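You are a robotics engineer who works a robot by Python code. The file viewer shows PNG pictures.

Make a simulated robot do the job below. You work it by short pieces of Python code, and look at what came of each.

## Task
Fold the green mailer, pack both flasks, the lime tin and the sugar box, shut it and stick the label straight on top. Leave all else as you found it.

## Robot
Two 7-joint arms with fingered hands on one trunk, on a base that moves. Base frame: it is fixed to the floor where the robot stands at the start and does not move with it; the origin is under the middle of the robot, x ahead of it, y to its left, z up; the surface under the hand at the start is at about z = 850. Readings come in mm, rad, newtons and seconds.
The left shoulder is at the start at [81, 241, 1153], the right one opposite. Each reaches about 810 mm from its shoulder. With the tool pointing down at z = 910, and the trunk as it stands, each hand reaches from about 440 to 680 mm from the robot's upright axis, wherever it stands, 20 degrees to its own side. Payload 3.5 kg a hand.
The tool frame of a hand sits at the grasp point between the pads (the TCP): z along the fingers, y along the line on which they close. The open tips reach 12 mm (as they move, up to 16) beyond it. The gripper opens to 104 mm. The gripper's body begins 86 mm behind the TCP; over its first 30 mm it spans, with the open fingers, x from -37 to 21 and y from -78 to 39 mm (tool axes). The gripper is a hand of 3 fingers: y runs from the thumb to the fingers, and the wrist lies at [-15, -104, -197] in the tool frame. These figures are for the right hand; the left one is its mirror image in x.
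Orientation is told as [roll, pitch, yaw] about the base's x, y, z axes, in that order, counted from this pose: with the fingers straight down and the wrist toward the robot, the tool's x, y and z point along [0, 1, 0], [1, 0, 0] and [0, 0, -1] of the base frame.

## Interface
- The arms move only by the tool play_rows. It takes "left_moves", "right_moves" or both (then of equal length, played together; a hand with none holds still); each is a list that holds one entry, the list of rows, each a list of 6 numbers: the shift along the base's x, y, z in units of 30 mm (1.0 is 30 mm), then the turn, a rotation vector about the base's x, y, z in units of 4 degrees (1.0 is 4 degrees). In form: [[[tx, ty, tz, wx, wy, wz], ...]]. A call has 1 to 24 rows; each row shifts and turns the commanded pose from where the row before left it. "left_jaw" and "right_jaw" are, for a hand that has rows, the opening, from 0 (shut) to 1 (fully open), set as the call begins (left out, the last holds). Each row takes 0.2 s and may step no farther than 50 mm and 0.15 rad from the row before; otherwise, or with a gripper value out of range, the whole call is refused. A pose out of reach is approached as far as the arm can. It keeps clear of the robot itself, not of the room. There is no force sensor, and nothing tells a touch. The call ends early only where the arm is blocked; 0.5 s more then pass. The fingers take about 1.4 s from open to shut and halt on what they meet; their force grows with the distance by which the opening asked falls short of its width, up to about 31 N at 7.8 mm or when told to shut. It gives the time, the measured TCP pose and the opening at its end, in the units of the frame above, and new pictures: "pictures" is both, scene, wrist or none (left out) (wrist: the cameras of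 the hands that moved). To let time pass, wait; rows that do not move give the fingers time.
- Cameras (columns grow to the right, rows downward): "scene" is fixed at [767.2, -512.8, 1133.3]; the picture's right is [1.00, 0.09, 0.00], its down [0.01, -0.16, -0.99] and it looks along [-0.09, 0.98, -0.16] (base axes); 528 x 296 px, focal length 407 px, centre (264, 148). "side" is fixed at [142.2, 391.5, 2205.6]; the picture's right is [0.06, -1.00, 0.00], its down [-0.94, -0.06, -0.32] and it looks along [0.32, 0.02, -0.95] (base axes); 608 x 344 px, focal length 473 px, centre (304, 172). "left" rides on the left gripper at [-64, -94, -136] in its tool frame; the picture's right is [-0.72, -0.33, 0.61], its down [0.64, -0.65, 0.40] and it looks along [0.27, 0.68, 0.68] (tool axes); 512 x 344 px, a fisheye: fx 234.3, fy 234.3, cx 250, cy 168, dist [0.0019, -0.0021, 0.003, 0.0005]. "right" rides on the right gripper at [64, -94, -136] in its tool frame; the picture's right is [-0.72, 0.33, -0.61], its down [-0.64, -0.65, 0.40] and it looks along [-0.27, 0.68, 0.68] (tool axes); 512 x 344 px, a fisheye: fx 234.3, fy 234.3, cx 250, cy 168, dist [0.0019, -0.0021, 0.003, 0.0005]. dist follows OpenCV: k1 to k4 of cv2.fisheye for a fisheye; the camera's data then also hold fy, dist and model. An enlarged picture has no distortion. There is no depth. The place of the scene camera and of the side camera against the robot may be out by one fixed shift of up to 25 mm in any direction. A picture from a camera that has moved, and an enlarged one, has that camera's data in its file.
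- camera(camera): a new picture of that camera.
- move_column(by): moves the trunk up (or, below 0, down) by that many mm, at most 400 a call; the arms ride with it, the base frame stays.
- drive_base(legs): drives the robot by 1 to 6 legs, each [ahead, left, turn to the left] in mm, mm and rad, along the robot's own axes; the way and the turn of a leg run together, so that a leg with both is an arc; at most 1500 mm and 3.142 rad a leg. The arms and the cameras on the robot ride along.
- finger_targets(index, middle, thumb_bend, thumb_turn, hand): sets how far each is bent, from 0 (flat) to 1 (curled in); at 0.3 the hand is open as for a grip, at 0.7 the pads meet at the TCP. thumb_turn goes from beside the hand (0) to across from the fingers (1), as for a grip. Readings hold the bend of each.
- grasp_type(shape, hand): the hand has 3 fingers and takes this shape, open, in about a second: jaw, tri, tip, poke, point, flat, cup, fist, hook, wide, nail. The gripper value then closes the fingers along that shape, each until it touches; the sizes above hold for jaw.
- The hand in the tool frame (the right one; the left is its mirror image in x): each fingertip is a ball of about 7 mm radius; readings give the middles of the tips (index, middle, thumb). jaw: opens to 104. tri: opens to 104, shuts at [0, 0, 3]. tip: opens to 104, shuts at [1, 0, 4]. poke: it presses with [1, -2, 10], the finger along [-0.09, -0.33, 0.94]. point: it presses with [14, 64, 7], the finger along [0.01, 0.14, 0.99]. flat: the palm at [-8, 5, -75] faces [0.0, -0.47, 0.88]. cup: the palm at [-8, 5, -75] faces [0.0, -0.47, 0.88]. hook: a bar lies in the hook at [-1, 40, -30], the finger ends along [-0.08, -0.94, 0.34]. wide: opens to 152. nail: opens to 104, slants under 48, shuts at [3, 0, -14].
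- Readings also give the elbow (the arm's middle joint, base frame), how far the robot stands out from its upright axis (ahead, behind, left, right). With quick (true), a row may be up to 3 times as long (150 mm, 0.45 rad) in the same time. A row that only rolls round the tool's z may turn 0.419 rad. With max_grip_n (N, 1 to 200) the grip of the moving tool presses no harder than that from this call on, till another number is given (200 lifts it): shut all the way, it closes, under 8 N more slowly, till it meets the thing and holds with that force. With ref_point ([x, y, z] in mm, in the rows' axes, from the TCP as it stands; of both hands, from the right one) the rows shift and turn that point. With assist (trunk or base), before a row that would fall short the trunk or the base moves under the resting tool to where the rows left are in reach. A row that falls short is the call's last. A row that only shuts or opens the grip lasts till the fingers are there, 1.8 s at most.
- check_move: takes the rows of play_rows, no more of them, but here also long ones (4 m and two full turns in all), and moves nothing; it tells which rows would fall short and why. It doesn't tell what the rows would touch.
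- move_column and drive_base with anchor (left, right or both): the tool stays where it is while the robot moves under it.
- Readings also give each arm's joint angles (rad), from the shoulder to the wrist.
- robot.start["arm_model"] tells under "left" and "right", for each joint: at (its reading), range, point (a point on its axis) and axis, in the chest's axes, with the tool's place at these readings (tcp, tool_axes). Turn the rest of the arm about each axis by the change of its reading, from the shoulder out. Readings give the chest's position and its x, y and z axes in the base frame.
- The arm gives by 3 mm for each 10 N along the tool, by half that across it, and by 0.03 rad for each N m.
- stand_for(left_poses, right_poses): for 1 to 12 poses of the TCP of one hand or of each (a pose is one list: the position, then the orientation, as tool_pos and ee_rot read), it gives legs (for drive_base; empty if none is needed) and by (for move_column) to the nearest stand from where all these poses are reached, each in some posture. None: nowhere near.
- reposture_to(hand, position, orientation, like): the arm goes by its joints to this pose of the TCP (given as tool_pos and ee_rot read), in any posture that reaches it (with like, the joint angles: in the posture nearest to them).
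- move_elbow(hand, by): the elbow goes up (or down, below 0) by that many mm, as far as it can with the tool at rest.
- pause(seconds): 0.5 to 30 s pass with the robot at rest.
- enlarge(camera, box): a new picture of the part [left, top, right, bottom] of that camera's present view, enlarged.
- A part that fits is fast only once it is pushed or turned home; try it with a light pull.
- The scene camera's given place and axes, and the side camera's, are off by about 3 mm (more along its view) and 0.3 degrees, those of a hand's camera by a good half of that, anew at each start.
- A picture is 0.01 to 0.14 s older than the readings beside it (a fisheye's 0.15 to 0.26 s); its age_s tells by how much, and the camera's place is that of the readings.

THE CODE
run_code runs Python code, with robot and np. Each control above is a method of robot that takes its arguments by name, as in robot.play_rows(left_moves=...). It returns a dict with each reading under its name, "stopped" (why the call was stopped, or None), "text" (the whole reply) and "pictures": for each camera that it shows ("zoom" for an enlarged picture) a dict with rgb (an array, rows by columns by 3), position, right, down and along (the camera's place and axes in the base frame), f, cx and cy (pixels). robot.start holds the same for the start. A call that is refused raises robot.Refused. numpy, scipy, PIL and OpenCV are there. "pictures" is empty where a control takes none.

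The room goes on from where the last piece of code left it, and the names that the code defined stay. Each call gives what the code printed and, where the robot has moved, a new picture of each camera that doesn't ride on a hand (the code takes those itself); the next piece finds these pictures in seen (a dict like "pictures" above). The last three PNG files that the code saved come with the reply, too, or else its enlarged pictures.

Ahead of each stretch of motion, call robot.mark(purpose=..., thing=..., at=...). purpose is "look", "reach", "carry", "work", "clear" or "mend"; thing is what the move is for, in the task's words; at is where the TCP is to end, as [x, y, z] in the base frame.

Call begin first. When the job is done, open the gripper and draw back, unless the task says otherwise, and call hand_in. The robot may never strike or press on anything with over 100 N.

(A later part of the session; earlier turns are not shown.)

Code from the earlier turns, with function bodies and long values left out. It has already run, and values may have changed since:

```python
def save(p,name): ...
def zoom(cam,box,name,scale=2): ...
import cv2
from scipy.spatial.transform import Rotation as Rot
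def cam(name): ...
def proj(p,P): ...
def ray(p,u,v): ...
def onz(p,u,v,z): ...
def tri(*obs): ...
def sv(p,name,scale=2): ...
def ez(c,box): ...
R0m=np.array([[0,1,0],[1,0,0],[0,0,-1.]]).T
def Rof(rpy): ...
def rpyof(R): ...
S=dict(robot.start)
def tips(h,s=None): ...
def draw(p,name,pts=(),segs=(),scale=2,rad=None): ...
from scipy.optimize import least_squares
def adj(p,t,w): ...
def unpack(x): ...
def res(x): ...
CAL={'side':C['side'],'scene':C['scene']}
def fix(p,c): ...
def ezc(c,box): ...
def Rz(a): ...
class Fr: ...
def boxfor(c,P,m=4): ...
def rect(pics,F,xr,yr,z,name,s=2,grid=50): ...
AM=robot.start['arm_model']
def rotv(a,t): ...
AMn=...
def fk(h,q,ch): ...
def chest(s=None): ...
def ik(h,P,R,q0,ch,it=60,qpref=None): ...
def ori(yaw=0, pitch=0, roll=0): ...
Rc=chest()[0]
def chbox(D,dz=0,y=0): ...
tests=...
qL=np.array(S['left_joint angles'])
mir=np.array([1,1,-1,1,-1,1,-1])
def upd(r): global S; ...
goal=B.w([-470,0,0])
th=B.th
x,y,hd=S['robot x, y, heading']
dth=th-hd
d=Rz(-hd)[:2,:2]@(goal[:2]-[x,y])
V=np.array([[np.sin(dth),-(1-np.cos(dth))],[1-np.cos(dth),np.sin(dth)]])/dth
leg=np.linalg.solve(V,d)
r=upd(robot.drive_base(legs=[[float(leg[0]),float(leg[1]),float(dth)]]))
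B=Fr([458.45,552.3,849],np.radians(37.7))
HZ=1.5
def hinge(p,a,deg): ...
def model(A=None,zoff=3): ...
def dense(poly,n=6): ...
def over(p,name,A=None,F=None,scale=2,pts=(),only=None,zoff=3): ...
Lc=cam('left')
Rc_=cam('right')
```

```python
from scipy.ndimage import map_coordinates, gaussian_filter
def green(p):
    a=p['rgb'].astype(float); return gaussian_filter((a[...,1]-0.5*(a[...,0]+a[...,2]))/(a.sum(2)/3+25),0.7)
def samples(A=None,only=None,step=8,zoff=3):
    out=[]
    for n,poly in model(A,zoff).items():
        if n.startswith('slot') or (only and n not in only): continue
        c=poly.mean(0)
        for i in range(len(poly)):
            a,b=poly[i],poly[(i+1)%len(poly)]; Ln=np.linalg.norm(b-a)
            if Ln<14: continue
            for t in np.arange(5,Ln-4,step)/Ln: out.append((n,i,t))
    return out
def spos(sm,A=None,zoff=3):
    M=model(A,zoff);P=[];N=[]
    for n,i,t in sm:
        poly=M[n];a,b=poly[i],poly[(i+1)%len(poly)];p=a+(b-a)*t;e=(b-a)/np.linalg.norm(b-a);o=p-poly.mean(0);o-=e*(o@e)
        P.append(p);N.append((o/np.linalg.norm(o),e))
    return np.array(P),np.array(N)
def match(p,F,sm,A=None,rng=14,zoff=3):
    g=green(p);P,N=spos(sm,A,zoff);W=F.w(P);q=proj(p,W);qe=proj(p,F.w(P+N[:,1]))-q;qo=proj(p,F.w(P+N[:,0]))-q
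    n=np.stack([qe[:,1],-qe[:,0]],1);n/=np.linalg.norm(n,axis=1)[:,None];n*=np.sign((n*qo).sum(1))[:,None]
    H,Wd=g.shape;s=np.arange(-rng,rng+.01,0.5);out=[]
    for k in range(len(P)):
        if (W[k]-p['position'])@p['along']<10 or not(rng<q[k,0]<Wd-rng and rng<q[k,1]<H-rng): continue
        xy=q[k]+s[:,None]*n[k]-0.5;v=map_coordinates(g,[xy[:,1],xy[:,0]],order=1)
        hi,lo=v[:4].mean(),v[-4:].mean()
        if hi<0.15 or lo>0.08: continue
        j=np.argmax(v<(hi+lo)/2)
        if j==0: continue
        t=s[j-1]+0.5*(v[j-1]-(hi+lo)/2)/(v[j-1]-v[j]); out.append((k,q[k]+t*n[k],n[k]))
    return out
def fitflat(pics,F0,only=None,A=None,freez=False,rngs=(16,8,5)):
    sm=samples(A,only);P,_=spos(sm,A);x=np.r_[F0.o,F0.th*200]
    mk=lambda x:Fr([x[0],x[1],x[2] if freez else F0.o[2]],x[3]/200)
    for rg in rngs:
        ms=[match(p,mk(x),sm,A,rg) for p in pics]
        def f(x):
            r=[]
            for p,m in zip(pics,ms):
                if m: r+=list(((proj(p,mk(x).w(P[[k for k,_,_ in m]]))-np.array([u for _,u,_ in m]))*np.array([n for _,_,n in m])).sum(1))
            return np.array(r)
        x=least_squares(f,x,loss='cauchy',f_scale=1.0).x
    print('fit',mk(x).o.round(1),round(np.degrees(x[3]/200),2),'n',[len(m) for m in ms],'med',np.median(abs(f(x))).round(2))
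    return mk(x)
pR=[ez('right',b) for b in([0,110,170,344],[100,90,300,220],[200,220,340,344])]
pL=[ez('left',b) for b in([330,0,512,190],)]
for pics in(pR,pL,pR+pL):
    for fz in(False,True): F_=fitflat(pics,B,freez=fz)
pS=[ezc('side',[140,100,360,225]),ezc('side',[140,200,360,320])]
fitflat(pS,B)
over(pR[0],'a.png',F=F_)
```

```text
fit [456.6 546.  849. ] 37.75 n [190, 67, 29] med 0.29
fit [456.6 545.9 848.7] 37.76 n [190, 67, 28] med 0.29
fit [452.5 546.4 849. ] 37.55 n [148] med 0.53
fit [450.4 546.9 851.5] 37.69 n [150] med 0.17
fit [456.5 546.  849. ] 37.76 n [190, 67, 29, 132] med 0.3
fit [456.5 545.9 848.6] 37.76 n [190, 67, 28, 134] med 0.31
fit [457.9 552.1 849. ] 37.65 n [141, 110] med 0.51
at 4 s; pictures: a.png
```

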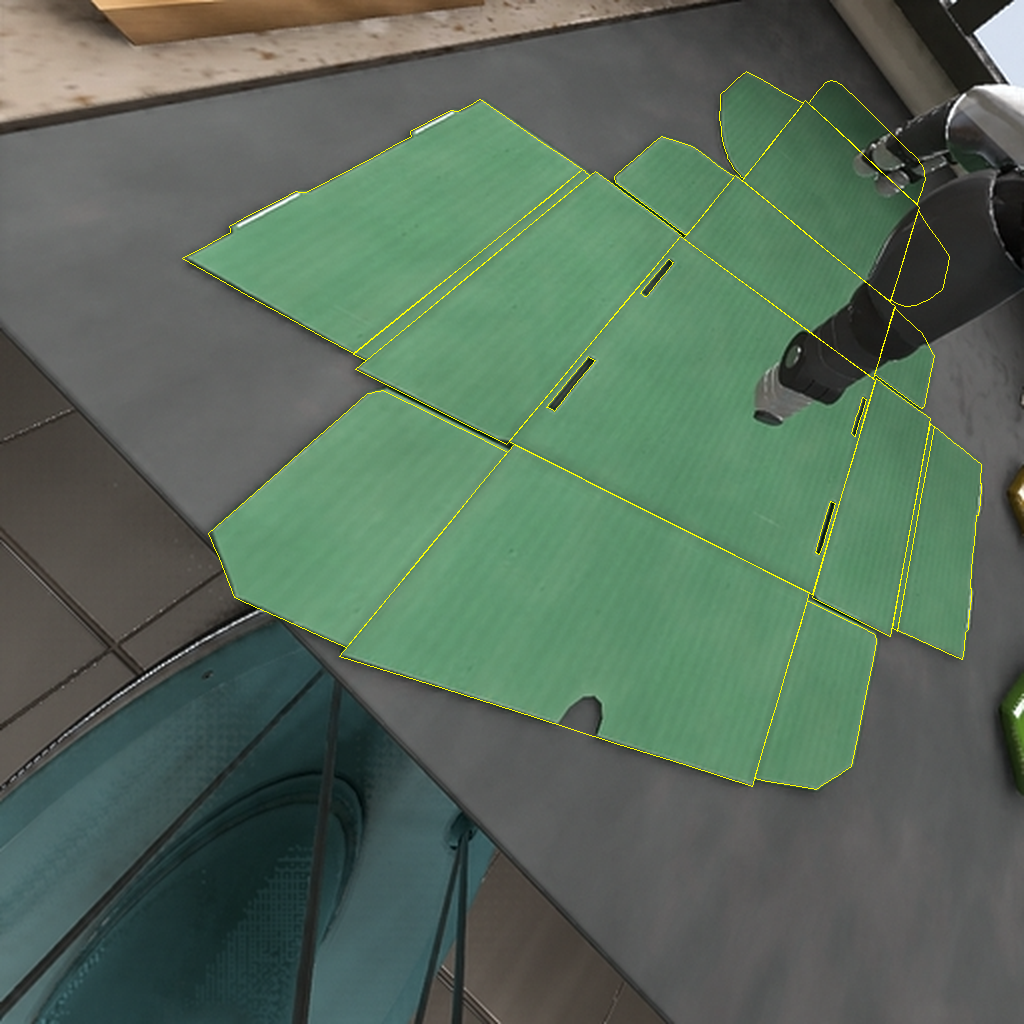

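```python
B0=B
B=Fr([455.5,546.2,849],np.radians(37.73))
Btrue=Fr([457.9,552.1,849],np.radians(37.65))
def redrift(p):
    q=dict(p); Q=B.R@Btrue.R.T if not 'DR' in globals() else DR[0]
    q['position']=DR[0]@np.asarray(p['position'])+DR[1]
    for k in('right','down','along'): q[k]=DR[0]@np.asarray(p[k])
    return q
DR=(B.R@Btrue.R.T, B.o-B.R@Btrue.R.T@Btrue.o)
def fix(p,c): return redrift(adj(p,*CAL[c])) if c in CAL else p
W0=Fr(B.o,B.th)   # fixed work frame (first place of the blank)
CMD={}
def meas(h): return np.array(S[h+'_tool_pos'],float),Rof(S[h+'_ee_rot'])
def sync(h): CMD[h]=meas(h)
sync('left');sync('right')
def wp(P,R,F=None):
    F=F or B; return F.w(P),F.R@R
def lp(h,F=None,cmd=False):
    F=F or B; P,R=CMD[h] if cmd else meas(h); return F.l(P),F.R.T@R
def ypr(R):
    e=Rot.from_matrix(R@R0m.T).as_euler('ZXY',degrees=True); return np.array([e[0],-e[2],e[1]])
def slerp(Ra,Rb,t): return Rot.from_rotvec(t*Rot.from_matrix(Rb@Ra.T).as_rotvec()).as_matrix()@Ra
def seg(a,b,step=30,rot=7.5,n=None):
    n=n or int(max(1,np.ceil(np.linalg.norm(b[0]-a[0])/step),np.ceil(np.degrees(Rot.from_matrix(b[1]@a[1].T).magnitude())/rot)))
    return [(a[0]+(b[0]-a[0])*t,slerp(a[1],b[1],t)) for t in np.arange(1,n+1)/n]
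def path(h,wps,step=30,rot=7.5,start=None):
    cur=start or CMD[h];out=[]
    for w in wps:
        st=w[2] if len(w)>2 else step
        out+=seg(cur,w[:2],st,rot);cur=w[:2]
    return out
def smooth(h,wps,step=35,rot=7.5,n=None,start=None,ease=True):
    # flowing path through way points (corner rounding), even pace, slower at the end
    from scipy.interpolate import PchipInterpolator
    P=[start or CMD[h]]+[w[:2] for w in wps]
    d=[max(np.linalg.norm(b[0]-a[0])/step,np.degrees(Rot.from_matrix(b[1]@a[1].T).magnitude())/rot,1e-3) for a,b in zip(P[:-1],P[1:])]
    s=np.r_[0,np.cumsum(d)];f=PchipInterpolator(s,np.array([p[0] for p in P]))
    n=n or int(np.ceil(s[-1]*1.08))+(1 if ease else 0)
    w=np.ones(n); 
    if ease and n>3: w[-1]=0.45;w[0]=0.7
    t=np.cumsum(w)/w.sum()*s[-1];out=[]
    for x in t:
        i=min(np.searchsorted(s,x,side='right')-1,len(d)-1);out.append((f(min(x,s[-1])),slerp(P[i][1],P[i+1][1],min(1,(x-s[i])/d[i]))))
    return out
def torows(h,poses,start=None):
    cur=start or CMD[h];rows=[]
    for P,R in poses:
        rows.append([float(v) for v in np.r_[(P-cur[0])/30,np.degrees(Rot.from_matrix(R@cur[1].T).as_rotvec())/4]]);cur=(P,R)
    return rows
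def rep(hs=('left','right')):
    for h in hs:
        P,R=lp(h);Pc,Rc=lp(h,cmd=True)
        print(h,'pos',P.round(1),'ypr',ypr(R).round(1),'meas-cmd',(P-Pc).round(1),round(np.degrees(Rot.from_matrix(R@Rc.T).magnitude()),1),'w',S[h+'_width'],'q',np.round(S[h+'_joint angles'],2),'elb',B.l(S[h+'_elbow']).round(0))
def play(left=None,right=None,lj=None,rj=None,quiet=False,**kw):
    PP={h:list(p) for h,p in(('left',left),('right',right)) if p}
    n=max(len(p) for p in PP.values())
    for h in PP: PP[h]+=[PP[h][-1]]*(n-len(PP[h]))
    for i in range(0,n,24):
        a=dict(kw)
        for h in PP:
            a[h+'_moves']=[torows(h,PP[h][i:i+24])]
            j={'left':lj,'right':rj}[h]
            if j is not None and i==0: a[h+'_jaw']=float(j)
        r=upd(robot.play_rows(**a))
        for h in PP: CMD[h]=PP[h][i:i+24][-1]
        if r.get('stopped'):
            print(r['text'][:600]); rep(PP.keys())
            for h in PP: sync(h)
            raise RuntimeError('stopped')
    if not quiet: rep(PP.keys())
    return r
def check(left=None,right=None):
    a={}
    PP={h:list(p) for h,p in(('left',left),('right',right)) if p}
    n=max(len(p) for p in PP.values())
    for h in PP:
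        p=PP[h]+[PP[h][-1]]*(n-len(PP[h]))
        if n>24: p=[p[int(round(i))] for i in np.linspace(0,n-1,24)]
        a[h+'_moves']=[torows(h,p)]
    print(robot.check_move(**a)['text'])
def mark(purpose,thing,P): robot.mark(purpose=purpose,thing=thing,at=[round(float(v),1) for v in P])
Ppre,Rpre=wp([-185,-65,105],ori(12,15))
q,e,er,pts=ik('right',Ppre,Rpre,[-0.1,0.4,-0.8,2.2,-0.8,-1.0,0.8],chest());print(q,e,er,B.l(pts[3]))
qpre=q
q0=np.array(S['right_joint angles'])
for t in np.linspace(0,1,9):
    p,R,pts,_=fk('right',q0+(q-q0)*t,chest());print(B.l(p).round(0),B.l(pts[5]).round(0),B.l(pts[3]).round(0))
rep()
```

```text
[-0.284  0.146 -0.85   2.493 -0.63  -1.469  0.337] 72.7033109971261 0.20613265691214946 [-505.443 -261.955  100.559]
[ 30.  73. 201.] [-75.  56. 398.] [-108. -221.  414.]
[-106.  179.  159.] [-106.   55.  346.] [-110. -224.  340.]
[-215.  240.  221.] [-140.   48.  308.] [-131. -229.  268.]
[-238.  245.  323.] [-173.   36.  281.] [-169. -233.  203.]
[-180.  202.  386.] [-204.   18.  261.] [-221. -238.  150.]
[-98. 130. 362.] [-233.   -4.  246.] [-285. -244.  111.]
[-56.  53. 262.] [-262.  -30.  234.] [-357. -250.   89.]
[-92. -13. 134.] [-291.  -58.  225.] [-432. -256.   85.]
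[-202.  -63.   34.] [-323.  -88.  221.] [-505. -262.  101.]
left pos [-75.6 440.1 217. ] ypr [ 0.8 -0.1 -0.1] meas-cmd [0. 0. 0.] 0.0 w 103.7 q [ 0.09  1.04  0.51  2.18  1.11 -1.64  0.3 ] elb [-399.  509.  248.]
right pos [ 29.1  71.7 199.5] ypr [ 0.8  0.  -0.1] meas-cmd [0. 0. 0.] 0.0 w 103.7 q [ 1.77  0.05 -1.64  1.6  -2.12  1.5  -1.56] elb [-109. -221.  414.]
at 4 s; pictures: none, as the robot has not moved
```

```python
Ppre,Rpre=wp([-125,-50,95],ori(5,10))
q,e,er,pts=ik('right',Ppre,Rpre,[-0.1,0.4,-0.8,2.2,-0.8,-1.0,0.8],chest());print(q,e,er,B.l(pts[3]))
if e<2:
    mark('reach','green mailer front wall',Ppre)
    r=upd(robot.reposture_to(hand='right',position=[float(v) for v in Ppre],orientation=[float(v) for v in rpyof(Rpre)],like=[float(v) for v in q]))
    CMD['right']=(Ppre,Rpre); rep()
    r=upd(robot.grasp_type(shape='nail',hand='right'))
    print(r['text'])
    sv(ezc('scene',[60,100,200,210]),'a.png')
    sv(cam('right'),'b.png')
```

```text
[ 0.049  0.027 -0.8    2.463 -0.528 -1.702  0.454] 0.0776813099902769 0.00020976033324148445 [-406.106 -225.628   84.191]
Traceback (most recent call last):
  File "code17", line 6, in <module>
    r=upd(robot.reposture_to(hand='right',position=[float(v) for v in Ppre],orientation=[float(v) for v in rpyof(Rpre)],like=[float(v) for v in q]))
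          ~~~~~~~~~~~~~~~~~~^^^^^^^^^^^^^^^^^^^^^^^^^^^^^^^^^^^^^^^^^^^^^^^^^^^^^^^^^^^^^^^^^^^^^^^^^^^^^^^^^^^^^^^^^^^^^^^^^^^^^^^^^^^^^^^^^^^^^^^
Refused: it found no way there; nothing moved
at 4 s; pictures: scene, side
```

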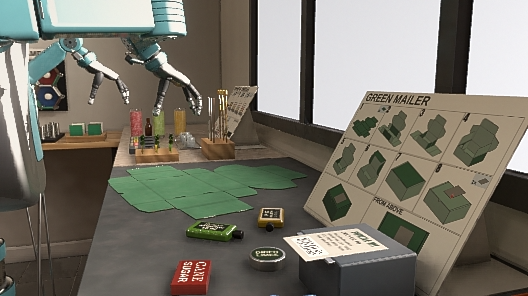

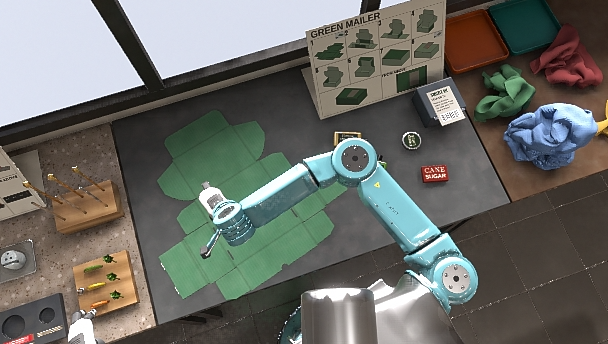

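```python
q0=np.array(S['right_joint angles']);P0=meas('right')[0];ch=chest()
def dev(q):
    Ps=np.array([fk('right',q0+(q-q0)*t,ch)[0] for t in np.linspace(0,1,11)])
    d=Ps[-1]-Ps[0];t=np.clip((Ps-Ps[0])@d/(d@d),0,1)
    return np.linalg.norm(Ps-Ps[0]-t[:,None]*d,axis=1).max(),Ps[:,2].min()-849
cands=[]
for P in[(-120,-70,90),(-100,-130,90),(-60,-100,90),(-140,-150,80)]:
  for yaw in(0,20,40,60):
    for pit in(15,30,45):
      for qs in([0.3,0.6,-0.9,2.0,-0.6,-0.8,0.6],[0.8,0.9,-1.4,2.0,-1.0,-0.5,0.0],[0.8,0.9,-1.4,2.0,0.5,-0.5,-1.0]):
        Pw,Rw=wp(P,ori(yaw,pit));q,e,er,pts=ik('right',Pw,Rw,qs,ch,it=30)
        if e<2 and er<0.02 and q[5]<-0.25 and abs(q[4])<1.9: cands.append((*dev(q),P,yaw,pit,q))
cands.sort(key=lambda c:c[0])
for c in cands[:25]: print(round(c[0]),round(c[1]),c[2:5],c[5].round(2))
```

```text
99 73 ((-140, -150, 80), 40, 45) [-0.04  1.28 -0.92  2.36 -1.49 -0.52  2.14]
115 90 ((-100, -130, 90), 40, 45) [ 0.    1.13 -0.78  2.33 -1.13 -0.36  1.82]
137 90 ((-60, -100, 90), 40, 45) [ 0.19  0.98 -0.85  2.25 -0.73 -0.33  1.43]
143 90 ((-100, -130, 90), 40, 30) [ 0.41  1.21 -1.06  2.45 -0.23 -0.55  1.15]
151 80 ((-140, -150, 80), 60, 15) [ 0.96  1.34 -1.45  2.43  0.79 -0.43  0.28]
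152 80 ((-140, -150, 80), 20, 45) [-0.    1.1  -1.12  2.45 -1.24 -0.96  1.71]
156 90 ((-120, -70, 90), 60, 30) [ 0.73  1.11 -1.31  2.36  0.25 -0.34  0.67]
158 90 ((-120, -70, 90), 40, 45) [ 0.11  0.96 -0.98  2.38 -0.88 -0.5   1.41]
161 90 ((-60, -100, 90), 40, 30) [ 0.55  1.03 -1.08  2.35 -0.02 -0.61  0.97]
163 90 ((-100, -130, 90), 20, 45) [ 0.08  0.98 -1.04  2.42 -1.02 -0.89  1.53]
163 90 ((-100, -130, 90), 60, 15) [ 1.06  1.21 -1.44  2.33  0.92 -0.5   0.24]
166 90 ((-60, -100, 90), 40, 45) [ 0.04  0.88 -0.65  2.25 -0.39 -0.26  1.01]
168 90 ((-100, -130, 90), 40, 30) [ 0.13  1.11 -0.73  2.45 -0.01 -0.53  0.85]
169 80 ((-140, -150, 80), 60, 15) [ 0.6   1.31 -1.06  2.43  0.89 -0.5   0.13]
170 90 ((-60, -100, 90), 60, 15) [ 1.11  1.04 -1.42  2.2   0.96 -0.56  0.23]
173 80 ((-140, -150, 80), 60, 15) [ 0.52  1.3  -0.98  2.43  0.91 -0.52  0.1 ]
176 90 ((-120, -70, 90), 60, 30) [ 0.56  1.08 -1.12  2.36  0.44 -0.37  0.44]
178 90 ((-60, -100, 90), 20, 45) [ 0.18  0.81 -0.99  2.33 -0.85 -0.85  1.36]
179 90 ((-100, -130, 90), 40, 15) [ 0.67  1.13 -1.11  2.48  0.37 -0.86  0.79]
181 90 ((-100, -130, 90), 60, 15) [ 0.73  1.17 -1.07  2.33  1.   -0.62  0.09]
183 90 ((-60, -100, 90), 60, 30) [ 0.65  1.08 -1.06  2.17  1.1  -0.3  -0.13]
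184 90 ((-60, -100, 90), 40, 30) [ 0.33  0.95 -0.83  2.35  0.14 -0.62  0.71]
185 80 ((-140, -150, 80), 20, 45) [-0.52  0.8  -0.5   2.45 -1.19 -0.54  1.48]
186 90 ((-100, -130, 90), 60, 15) [ 0.66  1.15 -0.98  2.33  1.01 -0.65  0.06]
189 90 ((-120, -70, 90), 40, 45) [-0.12  0.82 -0.7   2.38 -0.6  -0.35  1.03]
at 4 s; pictures: none, as the robot has not moved
```

```python
Ppre,Rpre=wp([-100,-130,90],ori(40,30))
mark('reach','green mailer front wall',Ppre)
r=upd(robot.reposture_to(hand='right',position=[float(v) for v in Ppre],orientation=[float(v) for v in rpyof(Rpre)],like=[0.41,1.21,-1.06,2.45,-0.23,-0.55,1.15]))
CMD['right']=(Ppre,Rpre); rep()
r=upd(robot.grasp_type(shape='nail',hand='right'))
print(r['text'])
sv(ezc('scene',[60,100,200,210]),'a.png')
sv(cam('right'),'b.png')
```

```text
left pos [-75.6 440.1 217.2] ypr [ 0.8 -0.1  0.1] meas-cmd [0.  0.  0.2] 0.1 w 103.7 q [ 0.09  1.04  0.51  2.18  1.11 -1.64  0.3 ] elb [-399.  509.  248.]
right pos [-100.4 -129.6   90.4] ypr [39.9 30.   0.2] meas-cmd [-0.4  0.4  0.4] 0.2 w 103.9 q [ 0.42  1.21 -1.07  2.46 -0.23 -0.56  1.16] elb [-352. -510.  264.]
t: 8.4
left_tool_pos: [126.4, 848.1, 1066.3]
left_ee_rot: [0.001, 0.001, 0.672]
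left_width: 103.7
left_shape: jaw
left_bend: [0.3, 0.3, 0.3, 0.97]
left_fingertips: [[-6.3, 57.5, 3.0], [10.5, 59.0, 3.6], [-0.2, -58.8, 2.7]]
left_joint angles: [0.094, 1.044, 0.506, 2.183, 1.114, -1.637, 0.304]
left_elbow: [-171.3, 704.4, 1096.5]
right_tool_pos: [455.5, 382.2, 939.4]
right_ee_rot: [0.002, -0.525, 1.355]
right_width: 98.7
right_shape: nail
right_bend: [0.31, 0.92, 0.3, 0.97]
right_fingertips: [[0.7, 57.7, 2.3], [-9.5, -2.6, -45.8], [0.1, -59.0, 1.1]]
right_joint angles: [0.422, 1.208, -1.068, 2.456, -0.232, -0.555, 1.159]
right_elbow: [489.1, -73.2, 1112.7]
trunk travel left (down, up): [-331.0, 423.0]
robot x, y, heading: [83.6, 258.2, 0.673]
stands out: [476.0, 240.0, 580.0, 579.0]
chest position: [112.3, 283.0, 1237.9]
chest axes: [[0.7779, 0.6198, -0.1037], [-0.6232, 0.7821, 0.0], [0.0811, 0.0646, 0.9946]]
at 8 s; pictures: scene, side, a.png, b.png
```

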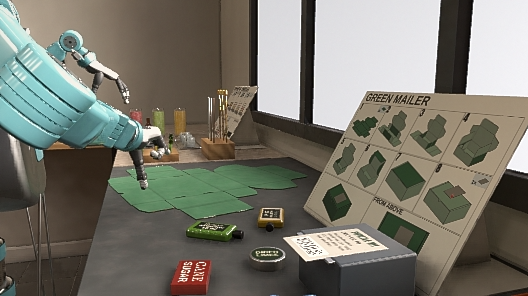

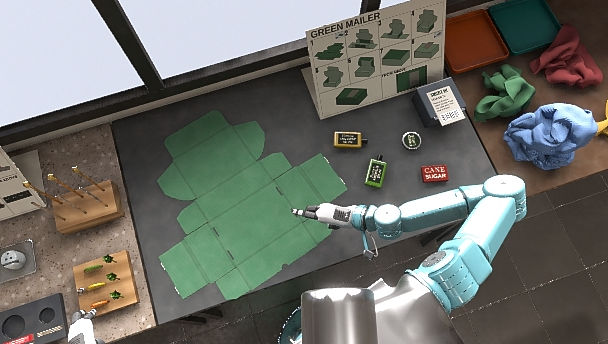

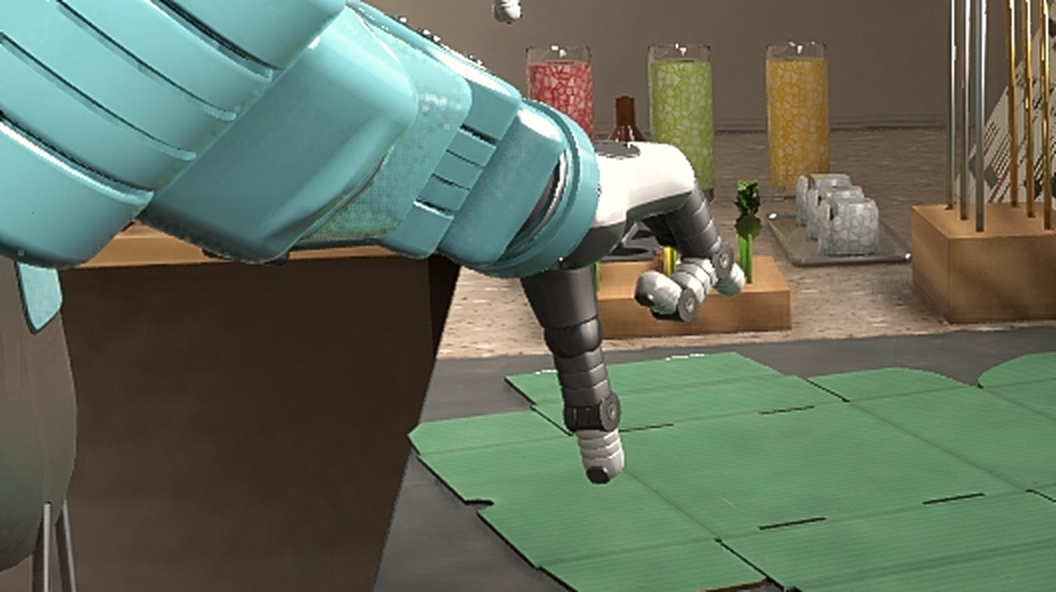

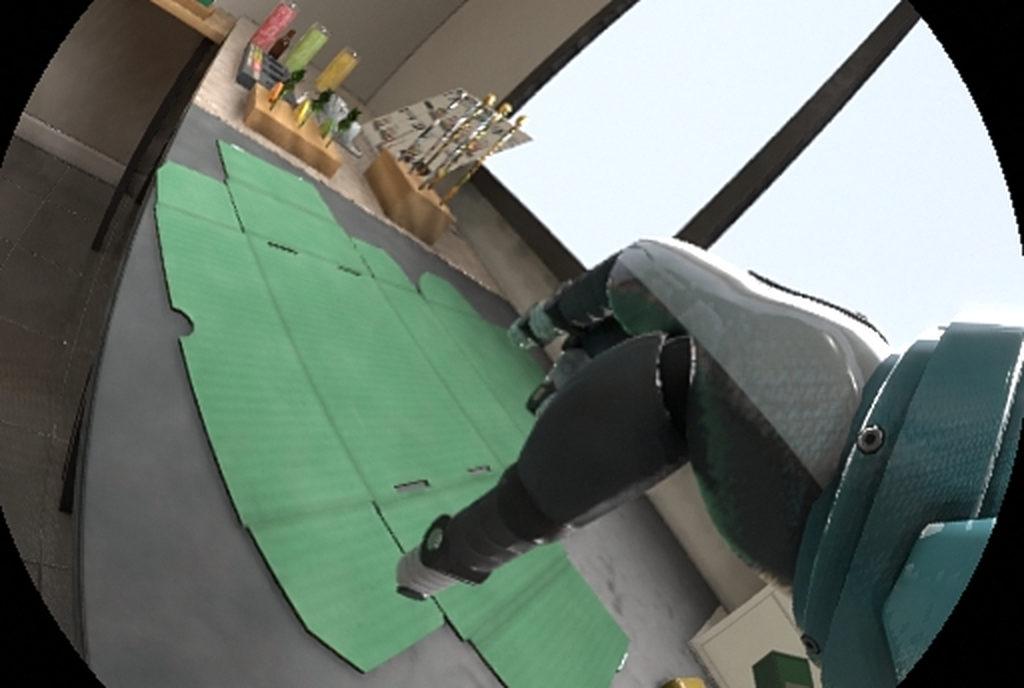

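```python
HOLD=(np.array([0,55,14.]),ori(-45,0))
Lp=smooth('left',[wp([-10,150,110],ori(-35,0)),wp([0,55,35],HOLD[1])],step=40)
Rp=smooth('right',[wp([-152,-62,45],ori(5,20))],n=len(Lp))
check(Lp,Rp)
```

```text
right hand would fall short: row 4, 6, 12, 13 (row 4: joint 4 at its end (1 is at the shoulder); short by 5.0 mm and 0.035 rad; the last pose is in reach with the trunk moved by 100.0 mm; with assist the robot looks for a place from which the rows are in reach)
left fingertips at the last pose, as now bent (base frame): [[477.0, 577.0, 881.0], [481.0, 593.0, 880.0], [362.0, 597.0, 883.0]]
right fingertips at the last pose, as now bent (base frame): [[413.0, 442.0, 912.0], [366.0, 385.0, 936.0], [333.0, 367.0, 872.0]]
at 8 s; pictures: scene, side
```

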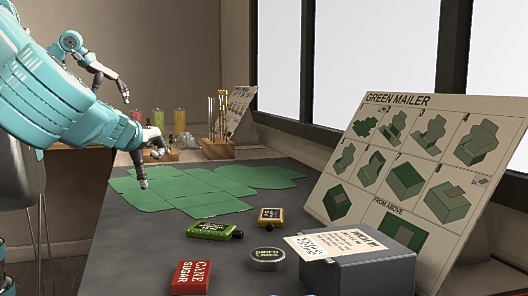

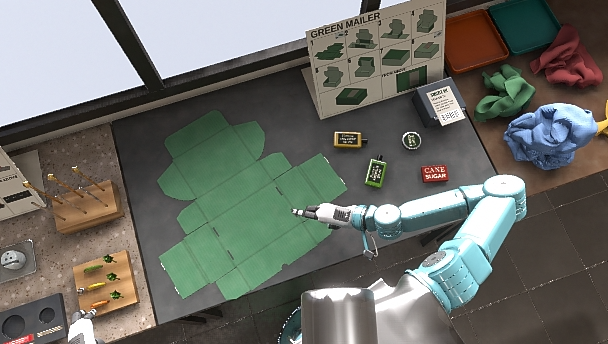

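```python
def track(h,poses,q0=None,ch=None,show=True,every=1):
    q=np.array(S[h+'_joint angles']) if q0 is None else q0; ch=ch or chest(); out=[]
    for i,(P,R) in enumerate(poses):
        q,e,er,pts=ik(h,P,R,q,ch,it=25); out.append((q,e,er,pts))
        if show and (i%every==0 or i==len(poses)-1 or e>2): print(i,B.l(P).round(0),q.round(2),'err %.0f %.2f'%(e,er),'elb',B.l(pts[3]).round(0))
    return out
Rp=smooth('right',[wp([-115,-95,62],ori(28,27)),wp([-150,-40,36],ori(5,22))],n=len(Lp))
track('right',Rp);
check(Lp,Rp)
```

```text
0 [-102. -124.   85.] [ 0.4   1.16 -1.08  2.46 -0.26 -0.63  1.15] err 0 0.00 elb [-350. -504.  254.]
1 [-106. -115.   77.] [ 0.38  1.1  -1.09  2.47 -0.29 -0.73  1.14] err 0 0.00 elb [-349. -494.  236.]
2 [-109. -107.   70.] [ 0.35  1.02 -1.11  2.47 -0.33 -0.83  1.13] err 0 0.00 elb [-349. -482.  217.]
3 [-113.  -99.   64.] [ 0.33  0.95 -1.12  2.47 -0.37 -0.93  1.12] err 0 0.00 elb [-350. -469.  199.]
4 [-117.  -91.   60.] [ 0.31  0.89 -1.14  2.47 -0.41 -1.02  1.11] err 0 0.00 elb [-352. -454.  182.]
5 [-121.  -84.   55.] [ 0.28  0.82 -1.15  2.47 -0.45 -1.11  1.1 ] err 0 0.00 elb [-355. -439.  167.]
6 [-125.  -76.   51.] [ 0.26  0.75 -1.16  2.45 -0.5  -1.18  1.09] err 0 0.00 elb [-358. -423.  152.]
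7 [-130.  -69.   47.] [ 0.23  0.68 -1.18  2.44 -0.55 -1.25  1.08] err 0 0.00 elb [-363. -406.  139.]
8 [-134.  -62.   44.] [ 0.21  0.61 -1.19  2.42 -0.6  -1.32  1.08] err 0 0.00 elb [-368. -389.  127.]
9 [-138.  -55.   41.] [ 0.19  0.54 -1.2   2.4  -0.65 -1.38  1.07] err 0 0.00 elb [-374. -371.  117.]
10 [-143.  -49.   38.] [ 0.16  0.48 -1.2   2.37 -0.7  -1.43  1.06] err 0 0.00 elb [-380. -354.  108.]
11 [-148.  -43.   37.] [ 0.14  0.42 -1.21  2.35 -0.75 -1.48  1.06] err 0 0.00 elb [-387. -336.  101.]
12 [-150.  -40.   36.] [ 0.13  0.39 -1.21  2.33 -0.77 -1.51  1.06] err 0 0.00 elb [-391. -328.   98.]
right hand would fall short: row 9, 10, 11, 12 (row 9: the arm would meet the robot's body; short by 5.0 mm and 0.017 rad; the last pose is in reach with the trunk moved by 100.0 mm; with assist the robot looks for a place from which the rows are in reach)
left fingertips at the last pose, as now bent (base frame): [[477.0, 577.0, 881.0], [481.0, 593.0, 880.0], [362.0, 597.0, 883.0]]
right fingertips at the last pose, as now bent (base frame): [[401.0, 460.0, 905.0], [353.0, 403.0, 927.0], [322.0, 386.0, 861.0]]
at 8 s; pictures: scene, side
```

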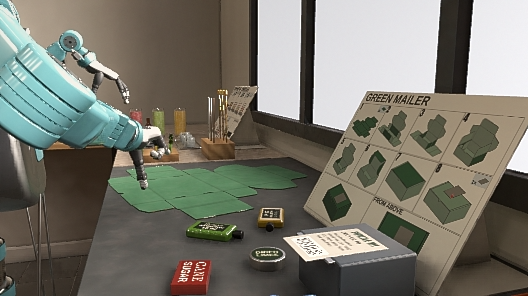

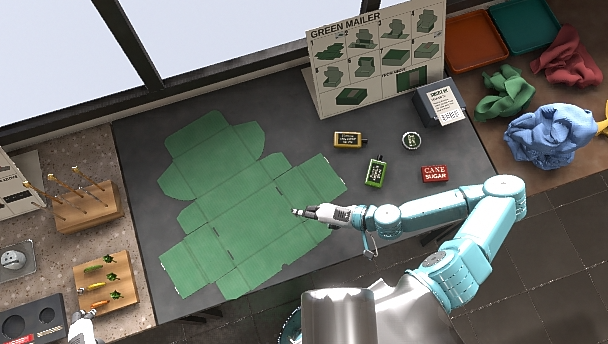

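```python
def chk(left=None,right=None):
    a={}
    PP={h:list(p) for h,p in(('left',left),('right',right)) if p}
    n=max(len(p) for p in PP.values())
    for h in PP:
        p=PP[h]+[PP[h][-1]]*(n-len(PP[h]))
        if n>24: p=[p[int(round(i))] for i in np.linspace(0,n-1,24)]
        a[h+'_moves']=[torows(h,p)]
    t=robot.check_move(**a)['text']
    return ' | '.join(l[:330] for l in t.split('\n') if 'fingertips' not in l)
def bytip(tip,R,off,F=None):
    return wp(np.array(tip,float)-R@np.array(off,float),R,F)
TH=np.array([0,-30,-8.])
for yaw,pit,y in[(20,15,-40),(30,15,-40),(30,25,-40),(40,20,-30),(20,5,-40),(30,20,-70)]:
    R=ori(yaw,pit)
    wps=[wp([-115,-95,62],ori(35,25)),bytip([-172,y,22],R,TH),bytip([-172,y,8],R,TH),bytip([-150,y,9],R,TH),bytip([-128,y,42],R,TH),bytip([-85,y,66],R,TH),bytip([-51,y,62],R,TH)]
    print(yaw,pit,y,chk(right=path('right',wps,step=25)))
```

```text
20 15 -40 right hand would fall short: row 6 (row 6: the arm would meet the robot's body; short by 4.0 mm and 0.017 rad; another posture of the arm reaches the last pose; with assist the robot looks for a place from which the rows are in reach)
30 15 -40 every row is in reach
30 25 -40 every row is in reach
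40 20 -30 every row is in reach
20 5 -40 every row is in reach
30 20 -70 every row is in reach
at 8 s; pictures: scene, side
```

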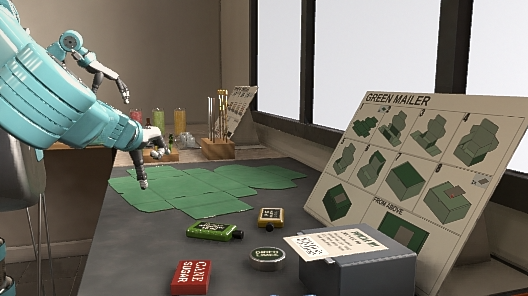

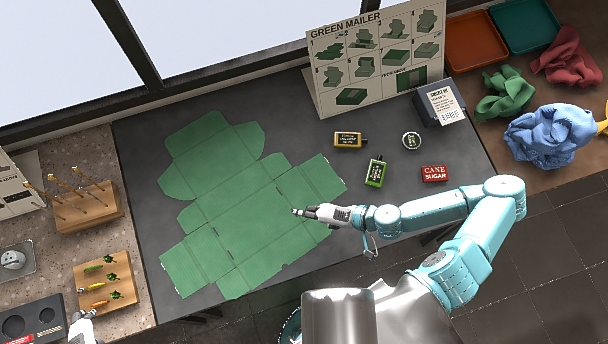

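```python
RF=ori(30,20)
Rp=smooth('right',[wp([-115,-100,62],ori(35,25)),bytip([-172,-70,26],RF,TH)],n=len(Lp))
print(chk(Lp,Rp))
mark('reach','green mailer front wall',Rp[-1][0])
r=play(Lp,Rp,lj=0.24,rj=0.42)
print(S['left_fingertips'],S['right_fingertips'],S['right_bend'],B.l(tips('right')),B.l(tips('left')))
def look(c,P,half,name=None,scale=2,**k):
    # enlarged view round the point P (box frame), half width in mm
    p=cam(c) if c in('left','right') else fix(robot.start['pictures'][c],c)
    W=B.w(P);u,v=proj(p,W)[0];r=half*p['f']/np.linalg.norm(W-p['position']);H,Wd=p['rgb'].shape[:2]
    ry=r*(H/Wd if c in CAL else 1)
    box=[int(max(0,u-r)),int(max(0,v-ry)),int(min(Wd,u+r+1)),int(min(H,v+ry+1))]
    z=ezc(c,box)
    if name:
        if k.get('A') is not None or 'pts' in k:
            if k.get('A') is None: draw(z,name,pts=k['pts'],scale=scale,rad=7)
            else: over(z,name,scale=scale,**k)
        else: sv(z,name,scale)
    return z
look('scene',[-150,-60,40],90,'a.png',pts=tips('right'))
look('right',[-160,-65,20],50,'b.png',scale=1.5,pts=tips('right'))
look('left',[-160,-65,20],60,'c.png',scale=1.5,pts=tips('right'));
```

```text
every row is in reach
left pos [-0.8 57.3 35.5] ypr [-45.2  -0.5   0.1] meas-cmd [-0.8  2.3  0.5] 0.5 w 24.4 q [ 0.68  0.39 -0.81  1.84  0.64 -1.29  0.11] elb [-247.  341.  156.]
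right pos [-145.1  -54.7   27.2] ypr [30.  20.3 -0.2] meas-cmd [ 0.1 -0.2 -1.5] 0.4 w 43.8 q [ 0.36  0.75 -1.26  2.42 -0.34 -1.12  1.02] elb [-339. -426.  158.]
[[-6.4, 19.4, 4.2], [11.2, 19.6, 4.2], [0.5, -20.5, 3.0]] [[0.7, 28.6, -14.0], [-9.1, -4.1, -47.3], [1.7, -28.4, -14.6]] [0.62, 0.93, 0.41, 1.0] [[-126.496  -43.069   50.243]
 [-158.208  -72.583   70.18 ]
 [-173.455  -69.079   31.043]] [[  8.297  39.037  31.132]
 [ 20.922  51.301  31.166]
 [-14.928  72.193  32.665]]
at 11 s; pictures: scene, side, a.png, b.png, c.png
```

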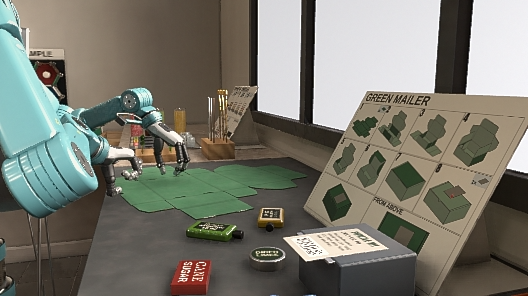

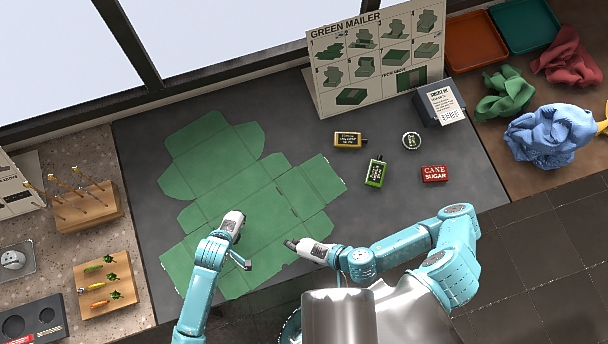

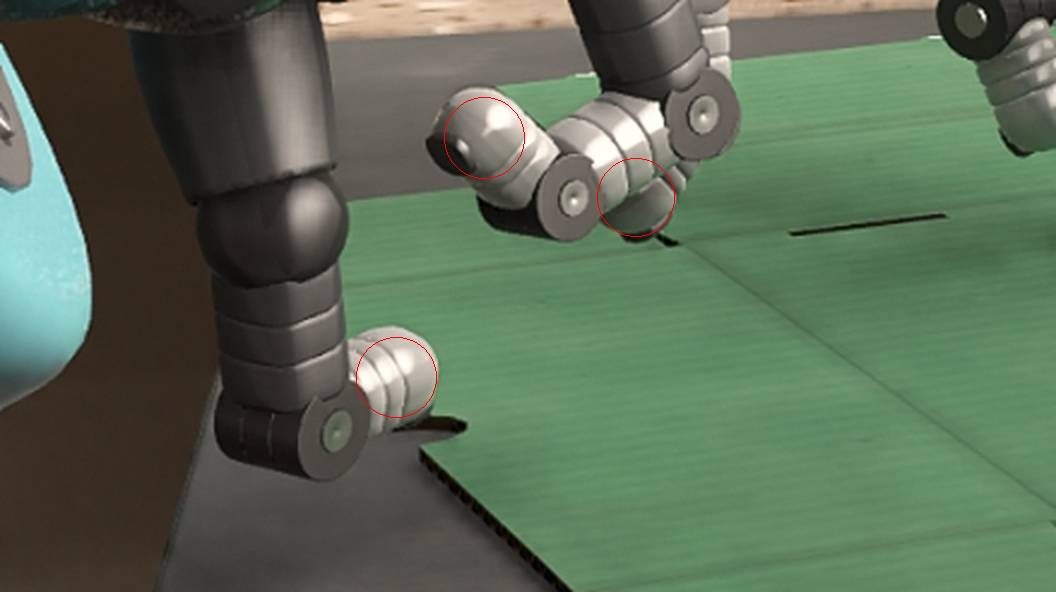

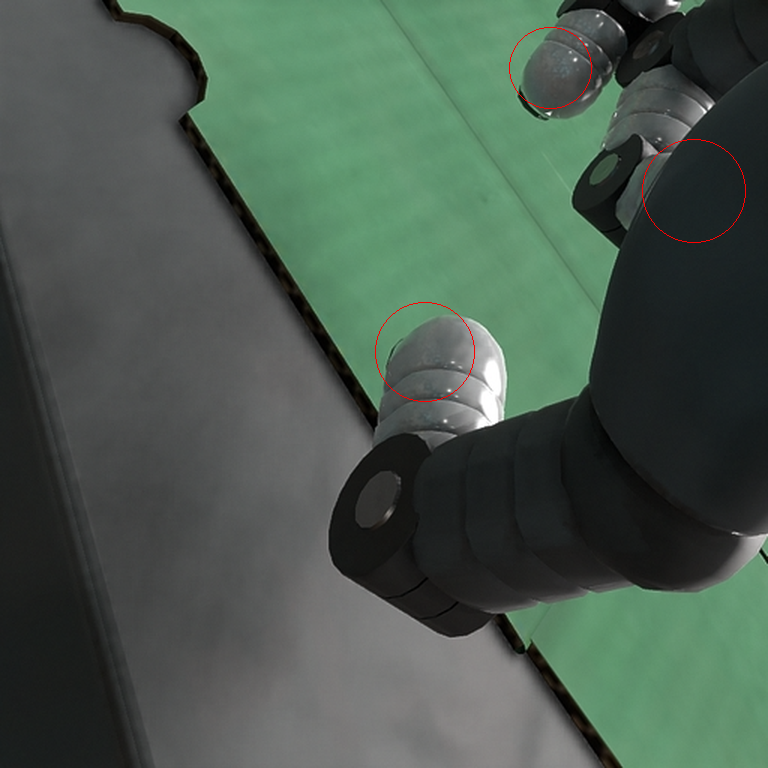

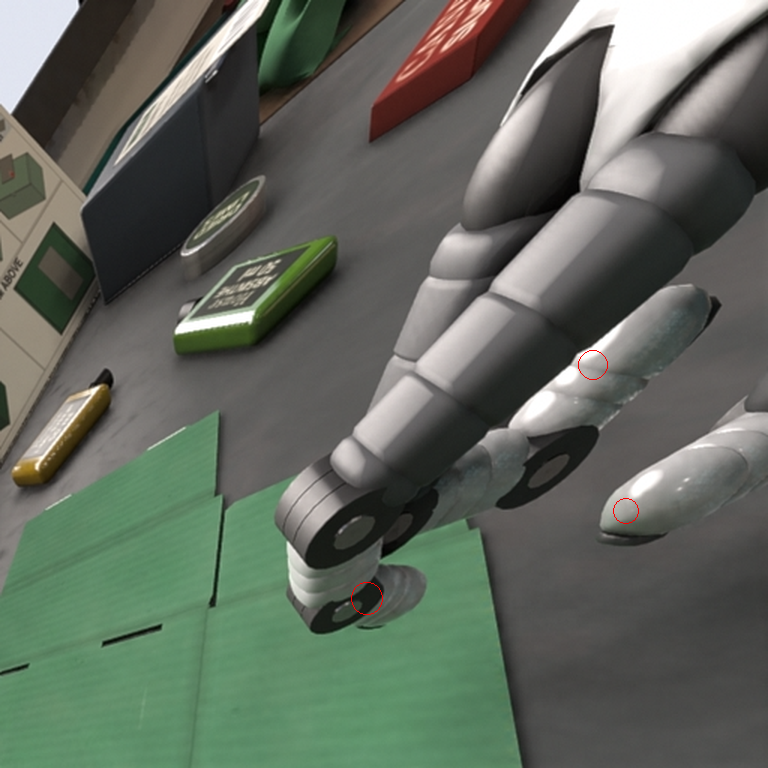

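```python
tt=B.l(tips('right'))
za=look('scene',tt[2]-[5,3,0],35,'a.png',pts=tips('right'))
zb=look('left',tt[2]-[5,3,0],25,'b.png',scale=2)
zc=look('left',tt[0],25,'c.png',scale=2)
print({k:v for k,v in zb.items() if k!='rgb'})
```

```text
{'position': array([ 319.8,  537.7, 1020. ]), 'right': array([-0.418, -0.669, -0.615]), 'down': array([-0.568,  0.72 , -0.399]), 'along': array([ 0.709,  0.183, -0.681]), 'f': 314.5, 'cx': -162.5, 'cy': 674.1, 'age_s': 0.189}
at 11 s; pictures: a.png, b.png, c.png
```

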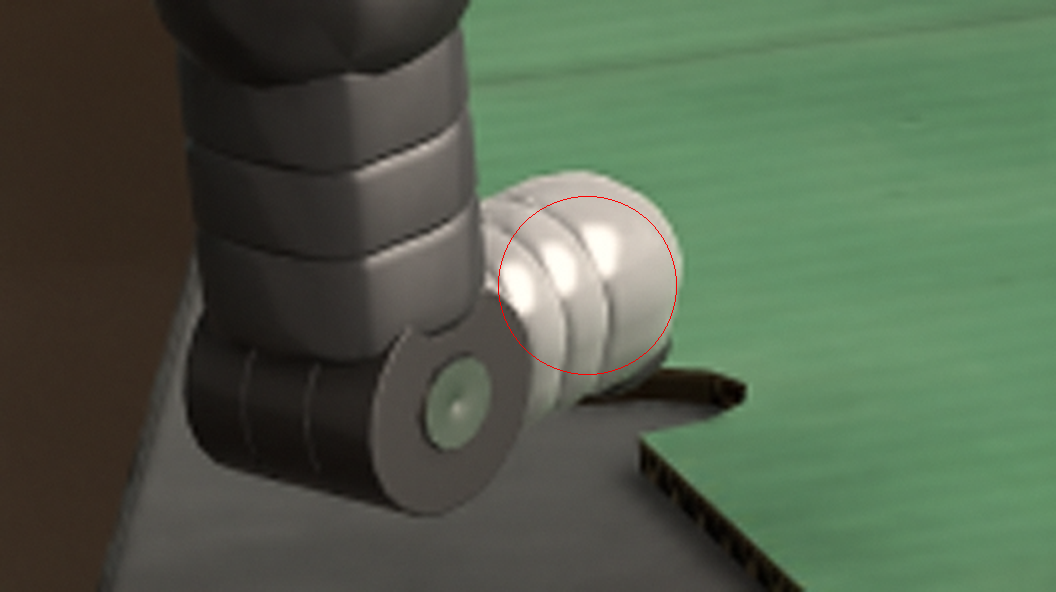

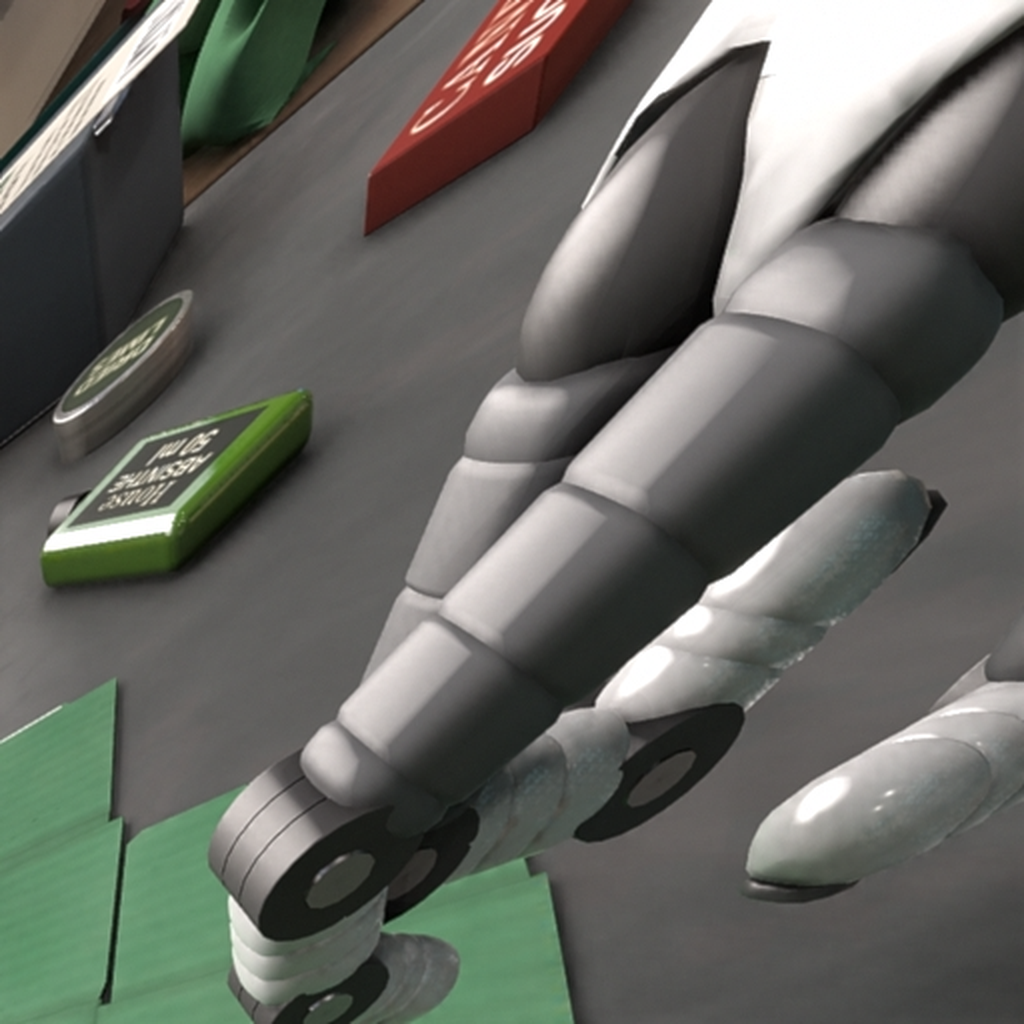

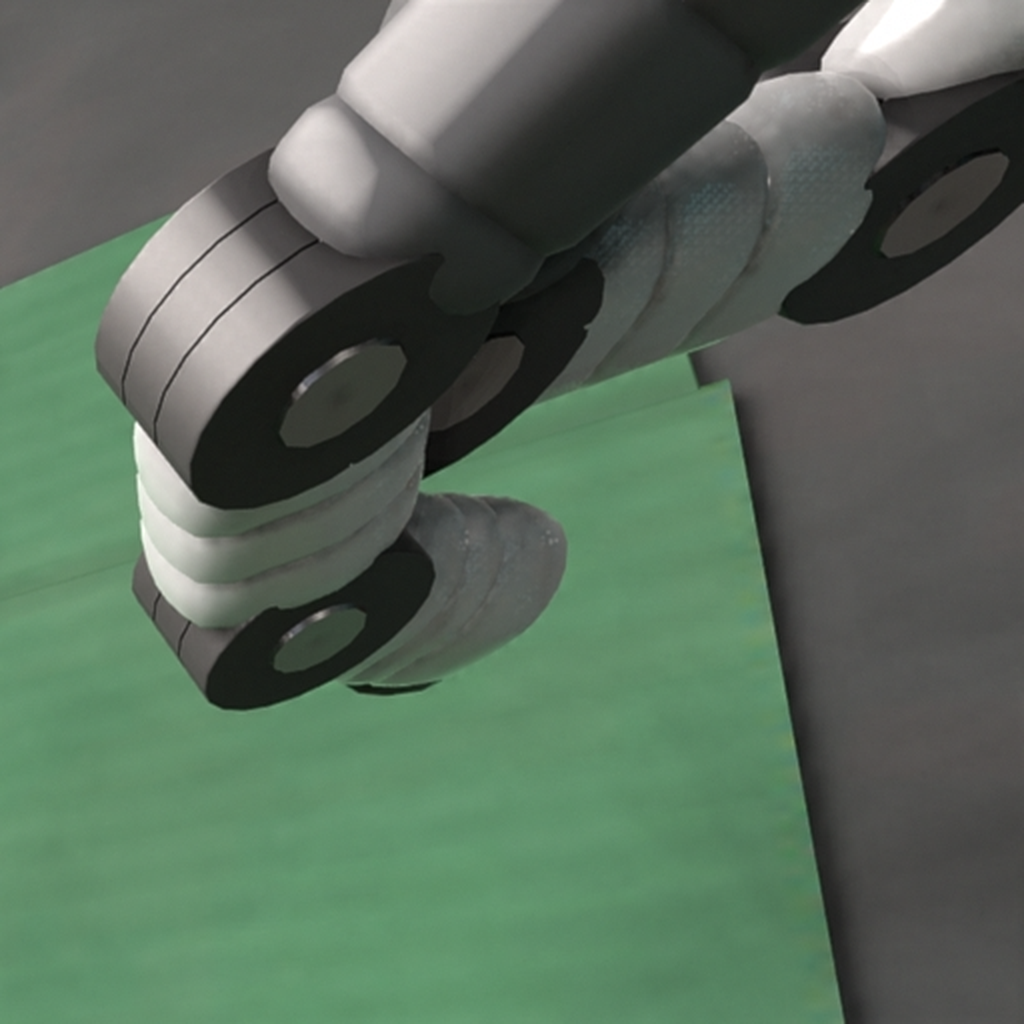

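```python
def virt(p,W,half,size=700,up=(0,0,1)):
    o=np.asarray(p['position'],float);a=W-o;d=np.linalg.norm(a);a/=d
    r=np.cross(a,up);r/=np.linalg.norm(r);dn=np.cross(a,r);f=size/2*d/half
    u,v=np.meshgrid(np.arange(size)+.5,np.arange(size)+.5)
    D=a+((u.ravel()-size/2)/f)[:,None]*r+((v.ravel()-size/2)/f)[:,None]*dn
    q=(proj(p,o+D*100)-0.5).astype(np.float32)
    q[(D@np.asarray(p['along']))<0.02]=-10
    im=cv2.remap(p['rgb'].astype(np.uint8),q[:,0].reshape(size,size),q[:,1].reshape(size,size),cv2.INTER_CUBIC)
    return dict(rgb=im,position=o,right=r,down=dn,along=a,f=f,cx=size/2,cy=size/2)
def vlook(c,P,half,name=None,A=None,pts=(),up=None,size=800,only=None):
    z=look(c,P,half*1.15)
    v=virt(z,B.w(P),half,size,up=(0,0,1) if up is None else up)
    if name:
        if A is not None: over(v,name,A=A,scale=1,pts=pts,only=only)
        else: draw(v,name,pts=pts,scale=1,rad=7)
    return v
v=vlook('left',tt[2]+[15,10,10],55,'a.png',pts=tips('right'))
```

```text
at 11 s; pictures: a.png
```

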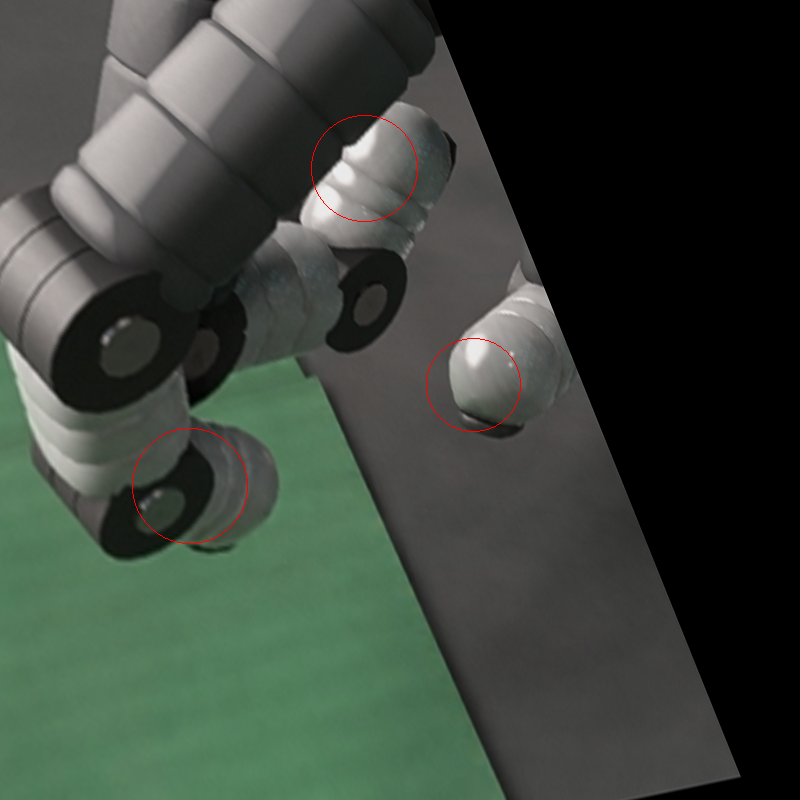

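```python
TH=np.array(S['right_fingertips'][2])
RF=ori(25,4)
Rp=smooth('right',[bytip([-171,-70,18],RF,TH),bytip([-170,-70,8],RF,TH)],step=10,rot=4)
Lp=smooth('left',[wp([0,55,10.5],HOLD[1])],n=len(Rp))
print(chk(Lp,Rp))
mark('reach','green mailer front wall',Rp[-1][0])
r=upd(robot.finger_targets(index=0.15,hand='right'))
print(S['right_fingertips'],S['right_bend'])
if np.linalg.norm(np.array(S['right_fingertips'][2])-TH)<3:
    r=play(Lp,Rp)
    print(S['left_fingertips'],S['right_fingertips'],S['right_bend'],B.l(tips('right')),B.l(tips('left')))
tt=B.l(tips('right'))
look('scene',tt[2],40,'a.png',pts=tips('right'))
vlook('right',tt[2],35,'b.png',A={},pts=tips('right'))
look('scene',[0,55,20],60,'c.png',pts=tips('left'));
```

```text
every row is in reach
[[7.5, 46.3, -2.9], [-9.1, -4.1, -47.3], [1.7, -28.4, -14.6]] [0.42, 0.93, 0.41, 1.0]
left pos [ 0.1 57.1 16.8] ypr [-45.1  -0.3   0.2] meas-cmd [0.1 2.1 6.3] 0.4 w 24.7 q [ 0.66  0.38 -0.82  1.79  0.62 -1.24  0.09] elb [-252.  339.  150.]
right pos [-143.6  -60.1   -4.6] ypr [25.1  4.5  0. ] meas-cmd [-0.9 -1.  -0. ] 0.5 w 94.8 q [ 0.45  0.63 -1.21  2.32 -0.03 -1.36  0.94] elb [-310. -396.  145.]
[[-6.4, 19.4, 4.2], [11.2, 19.6, 4.2], [0.5, -20.5, 3.0]] [[8.9, 80.0, -9.0], [-9.1, -4.1, -47.3], [1.7, -28.4, -14.6]] [0.15, 0.93, 0.41, 1.0] [[ -75.759  -18.536   10.606]
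 [-146.784  -71.627   42.237]
 [-170.996  -71.029    7.743]] [[  9.223  38.882  12.458]
 [ 21.823  51.171  12.527]
 [-14.072  71.992  13.925]]
at 14 s; pictures: scene, side, a.png, b.png, c.png
```

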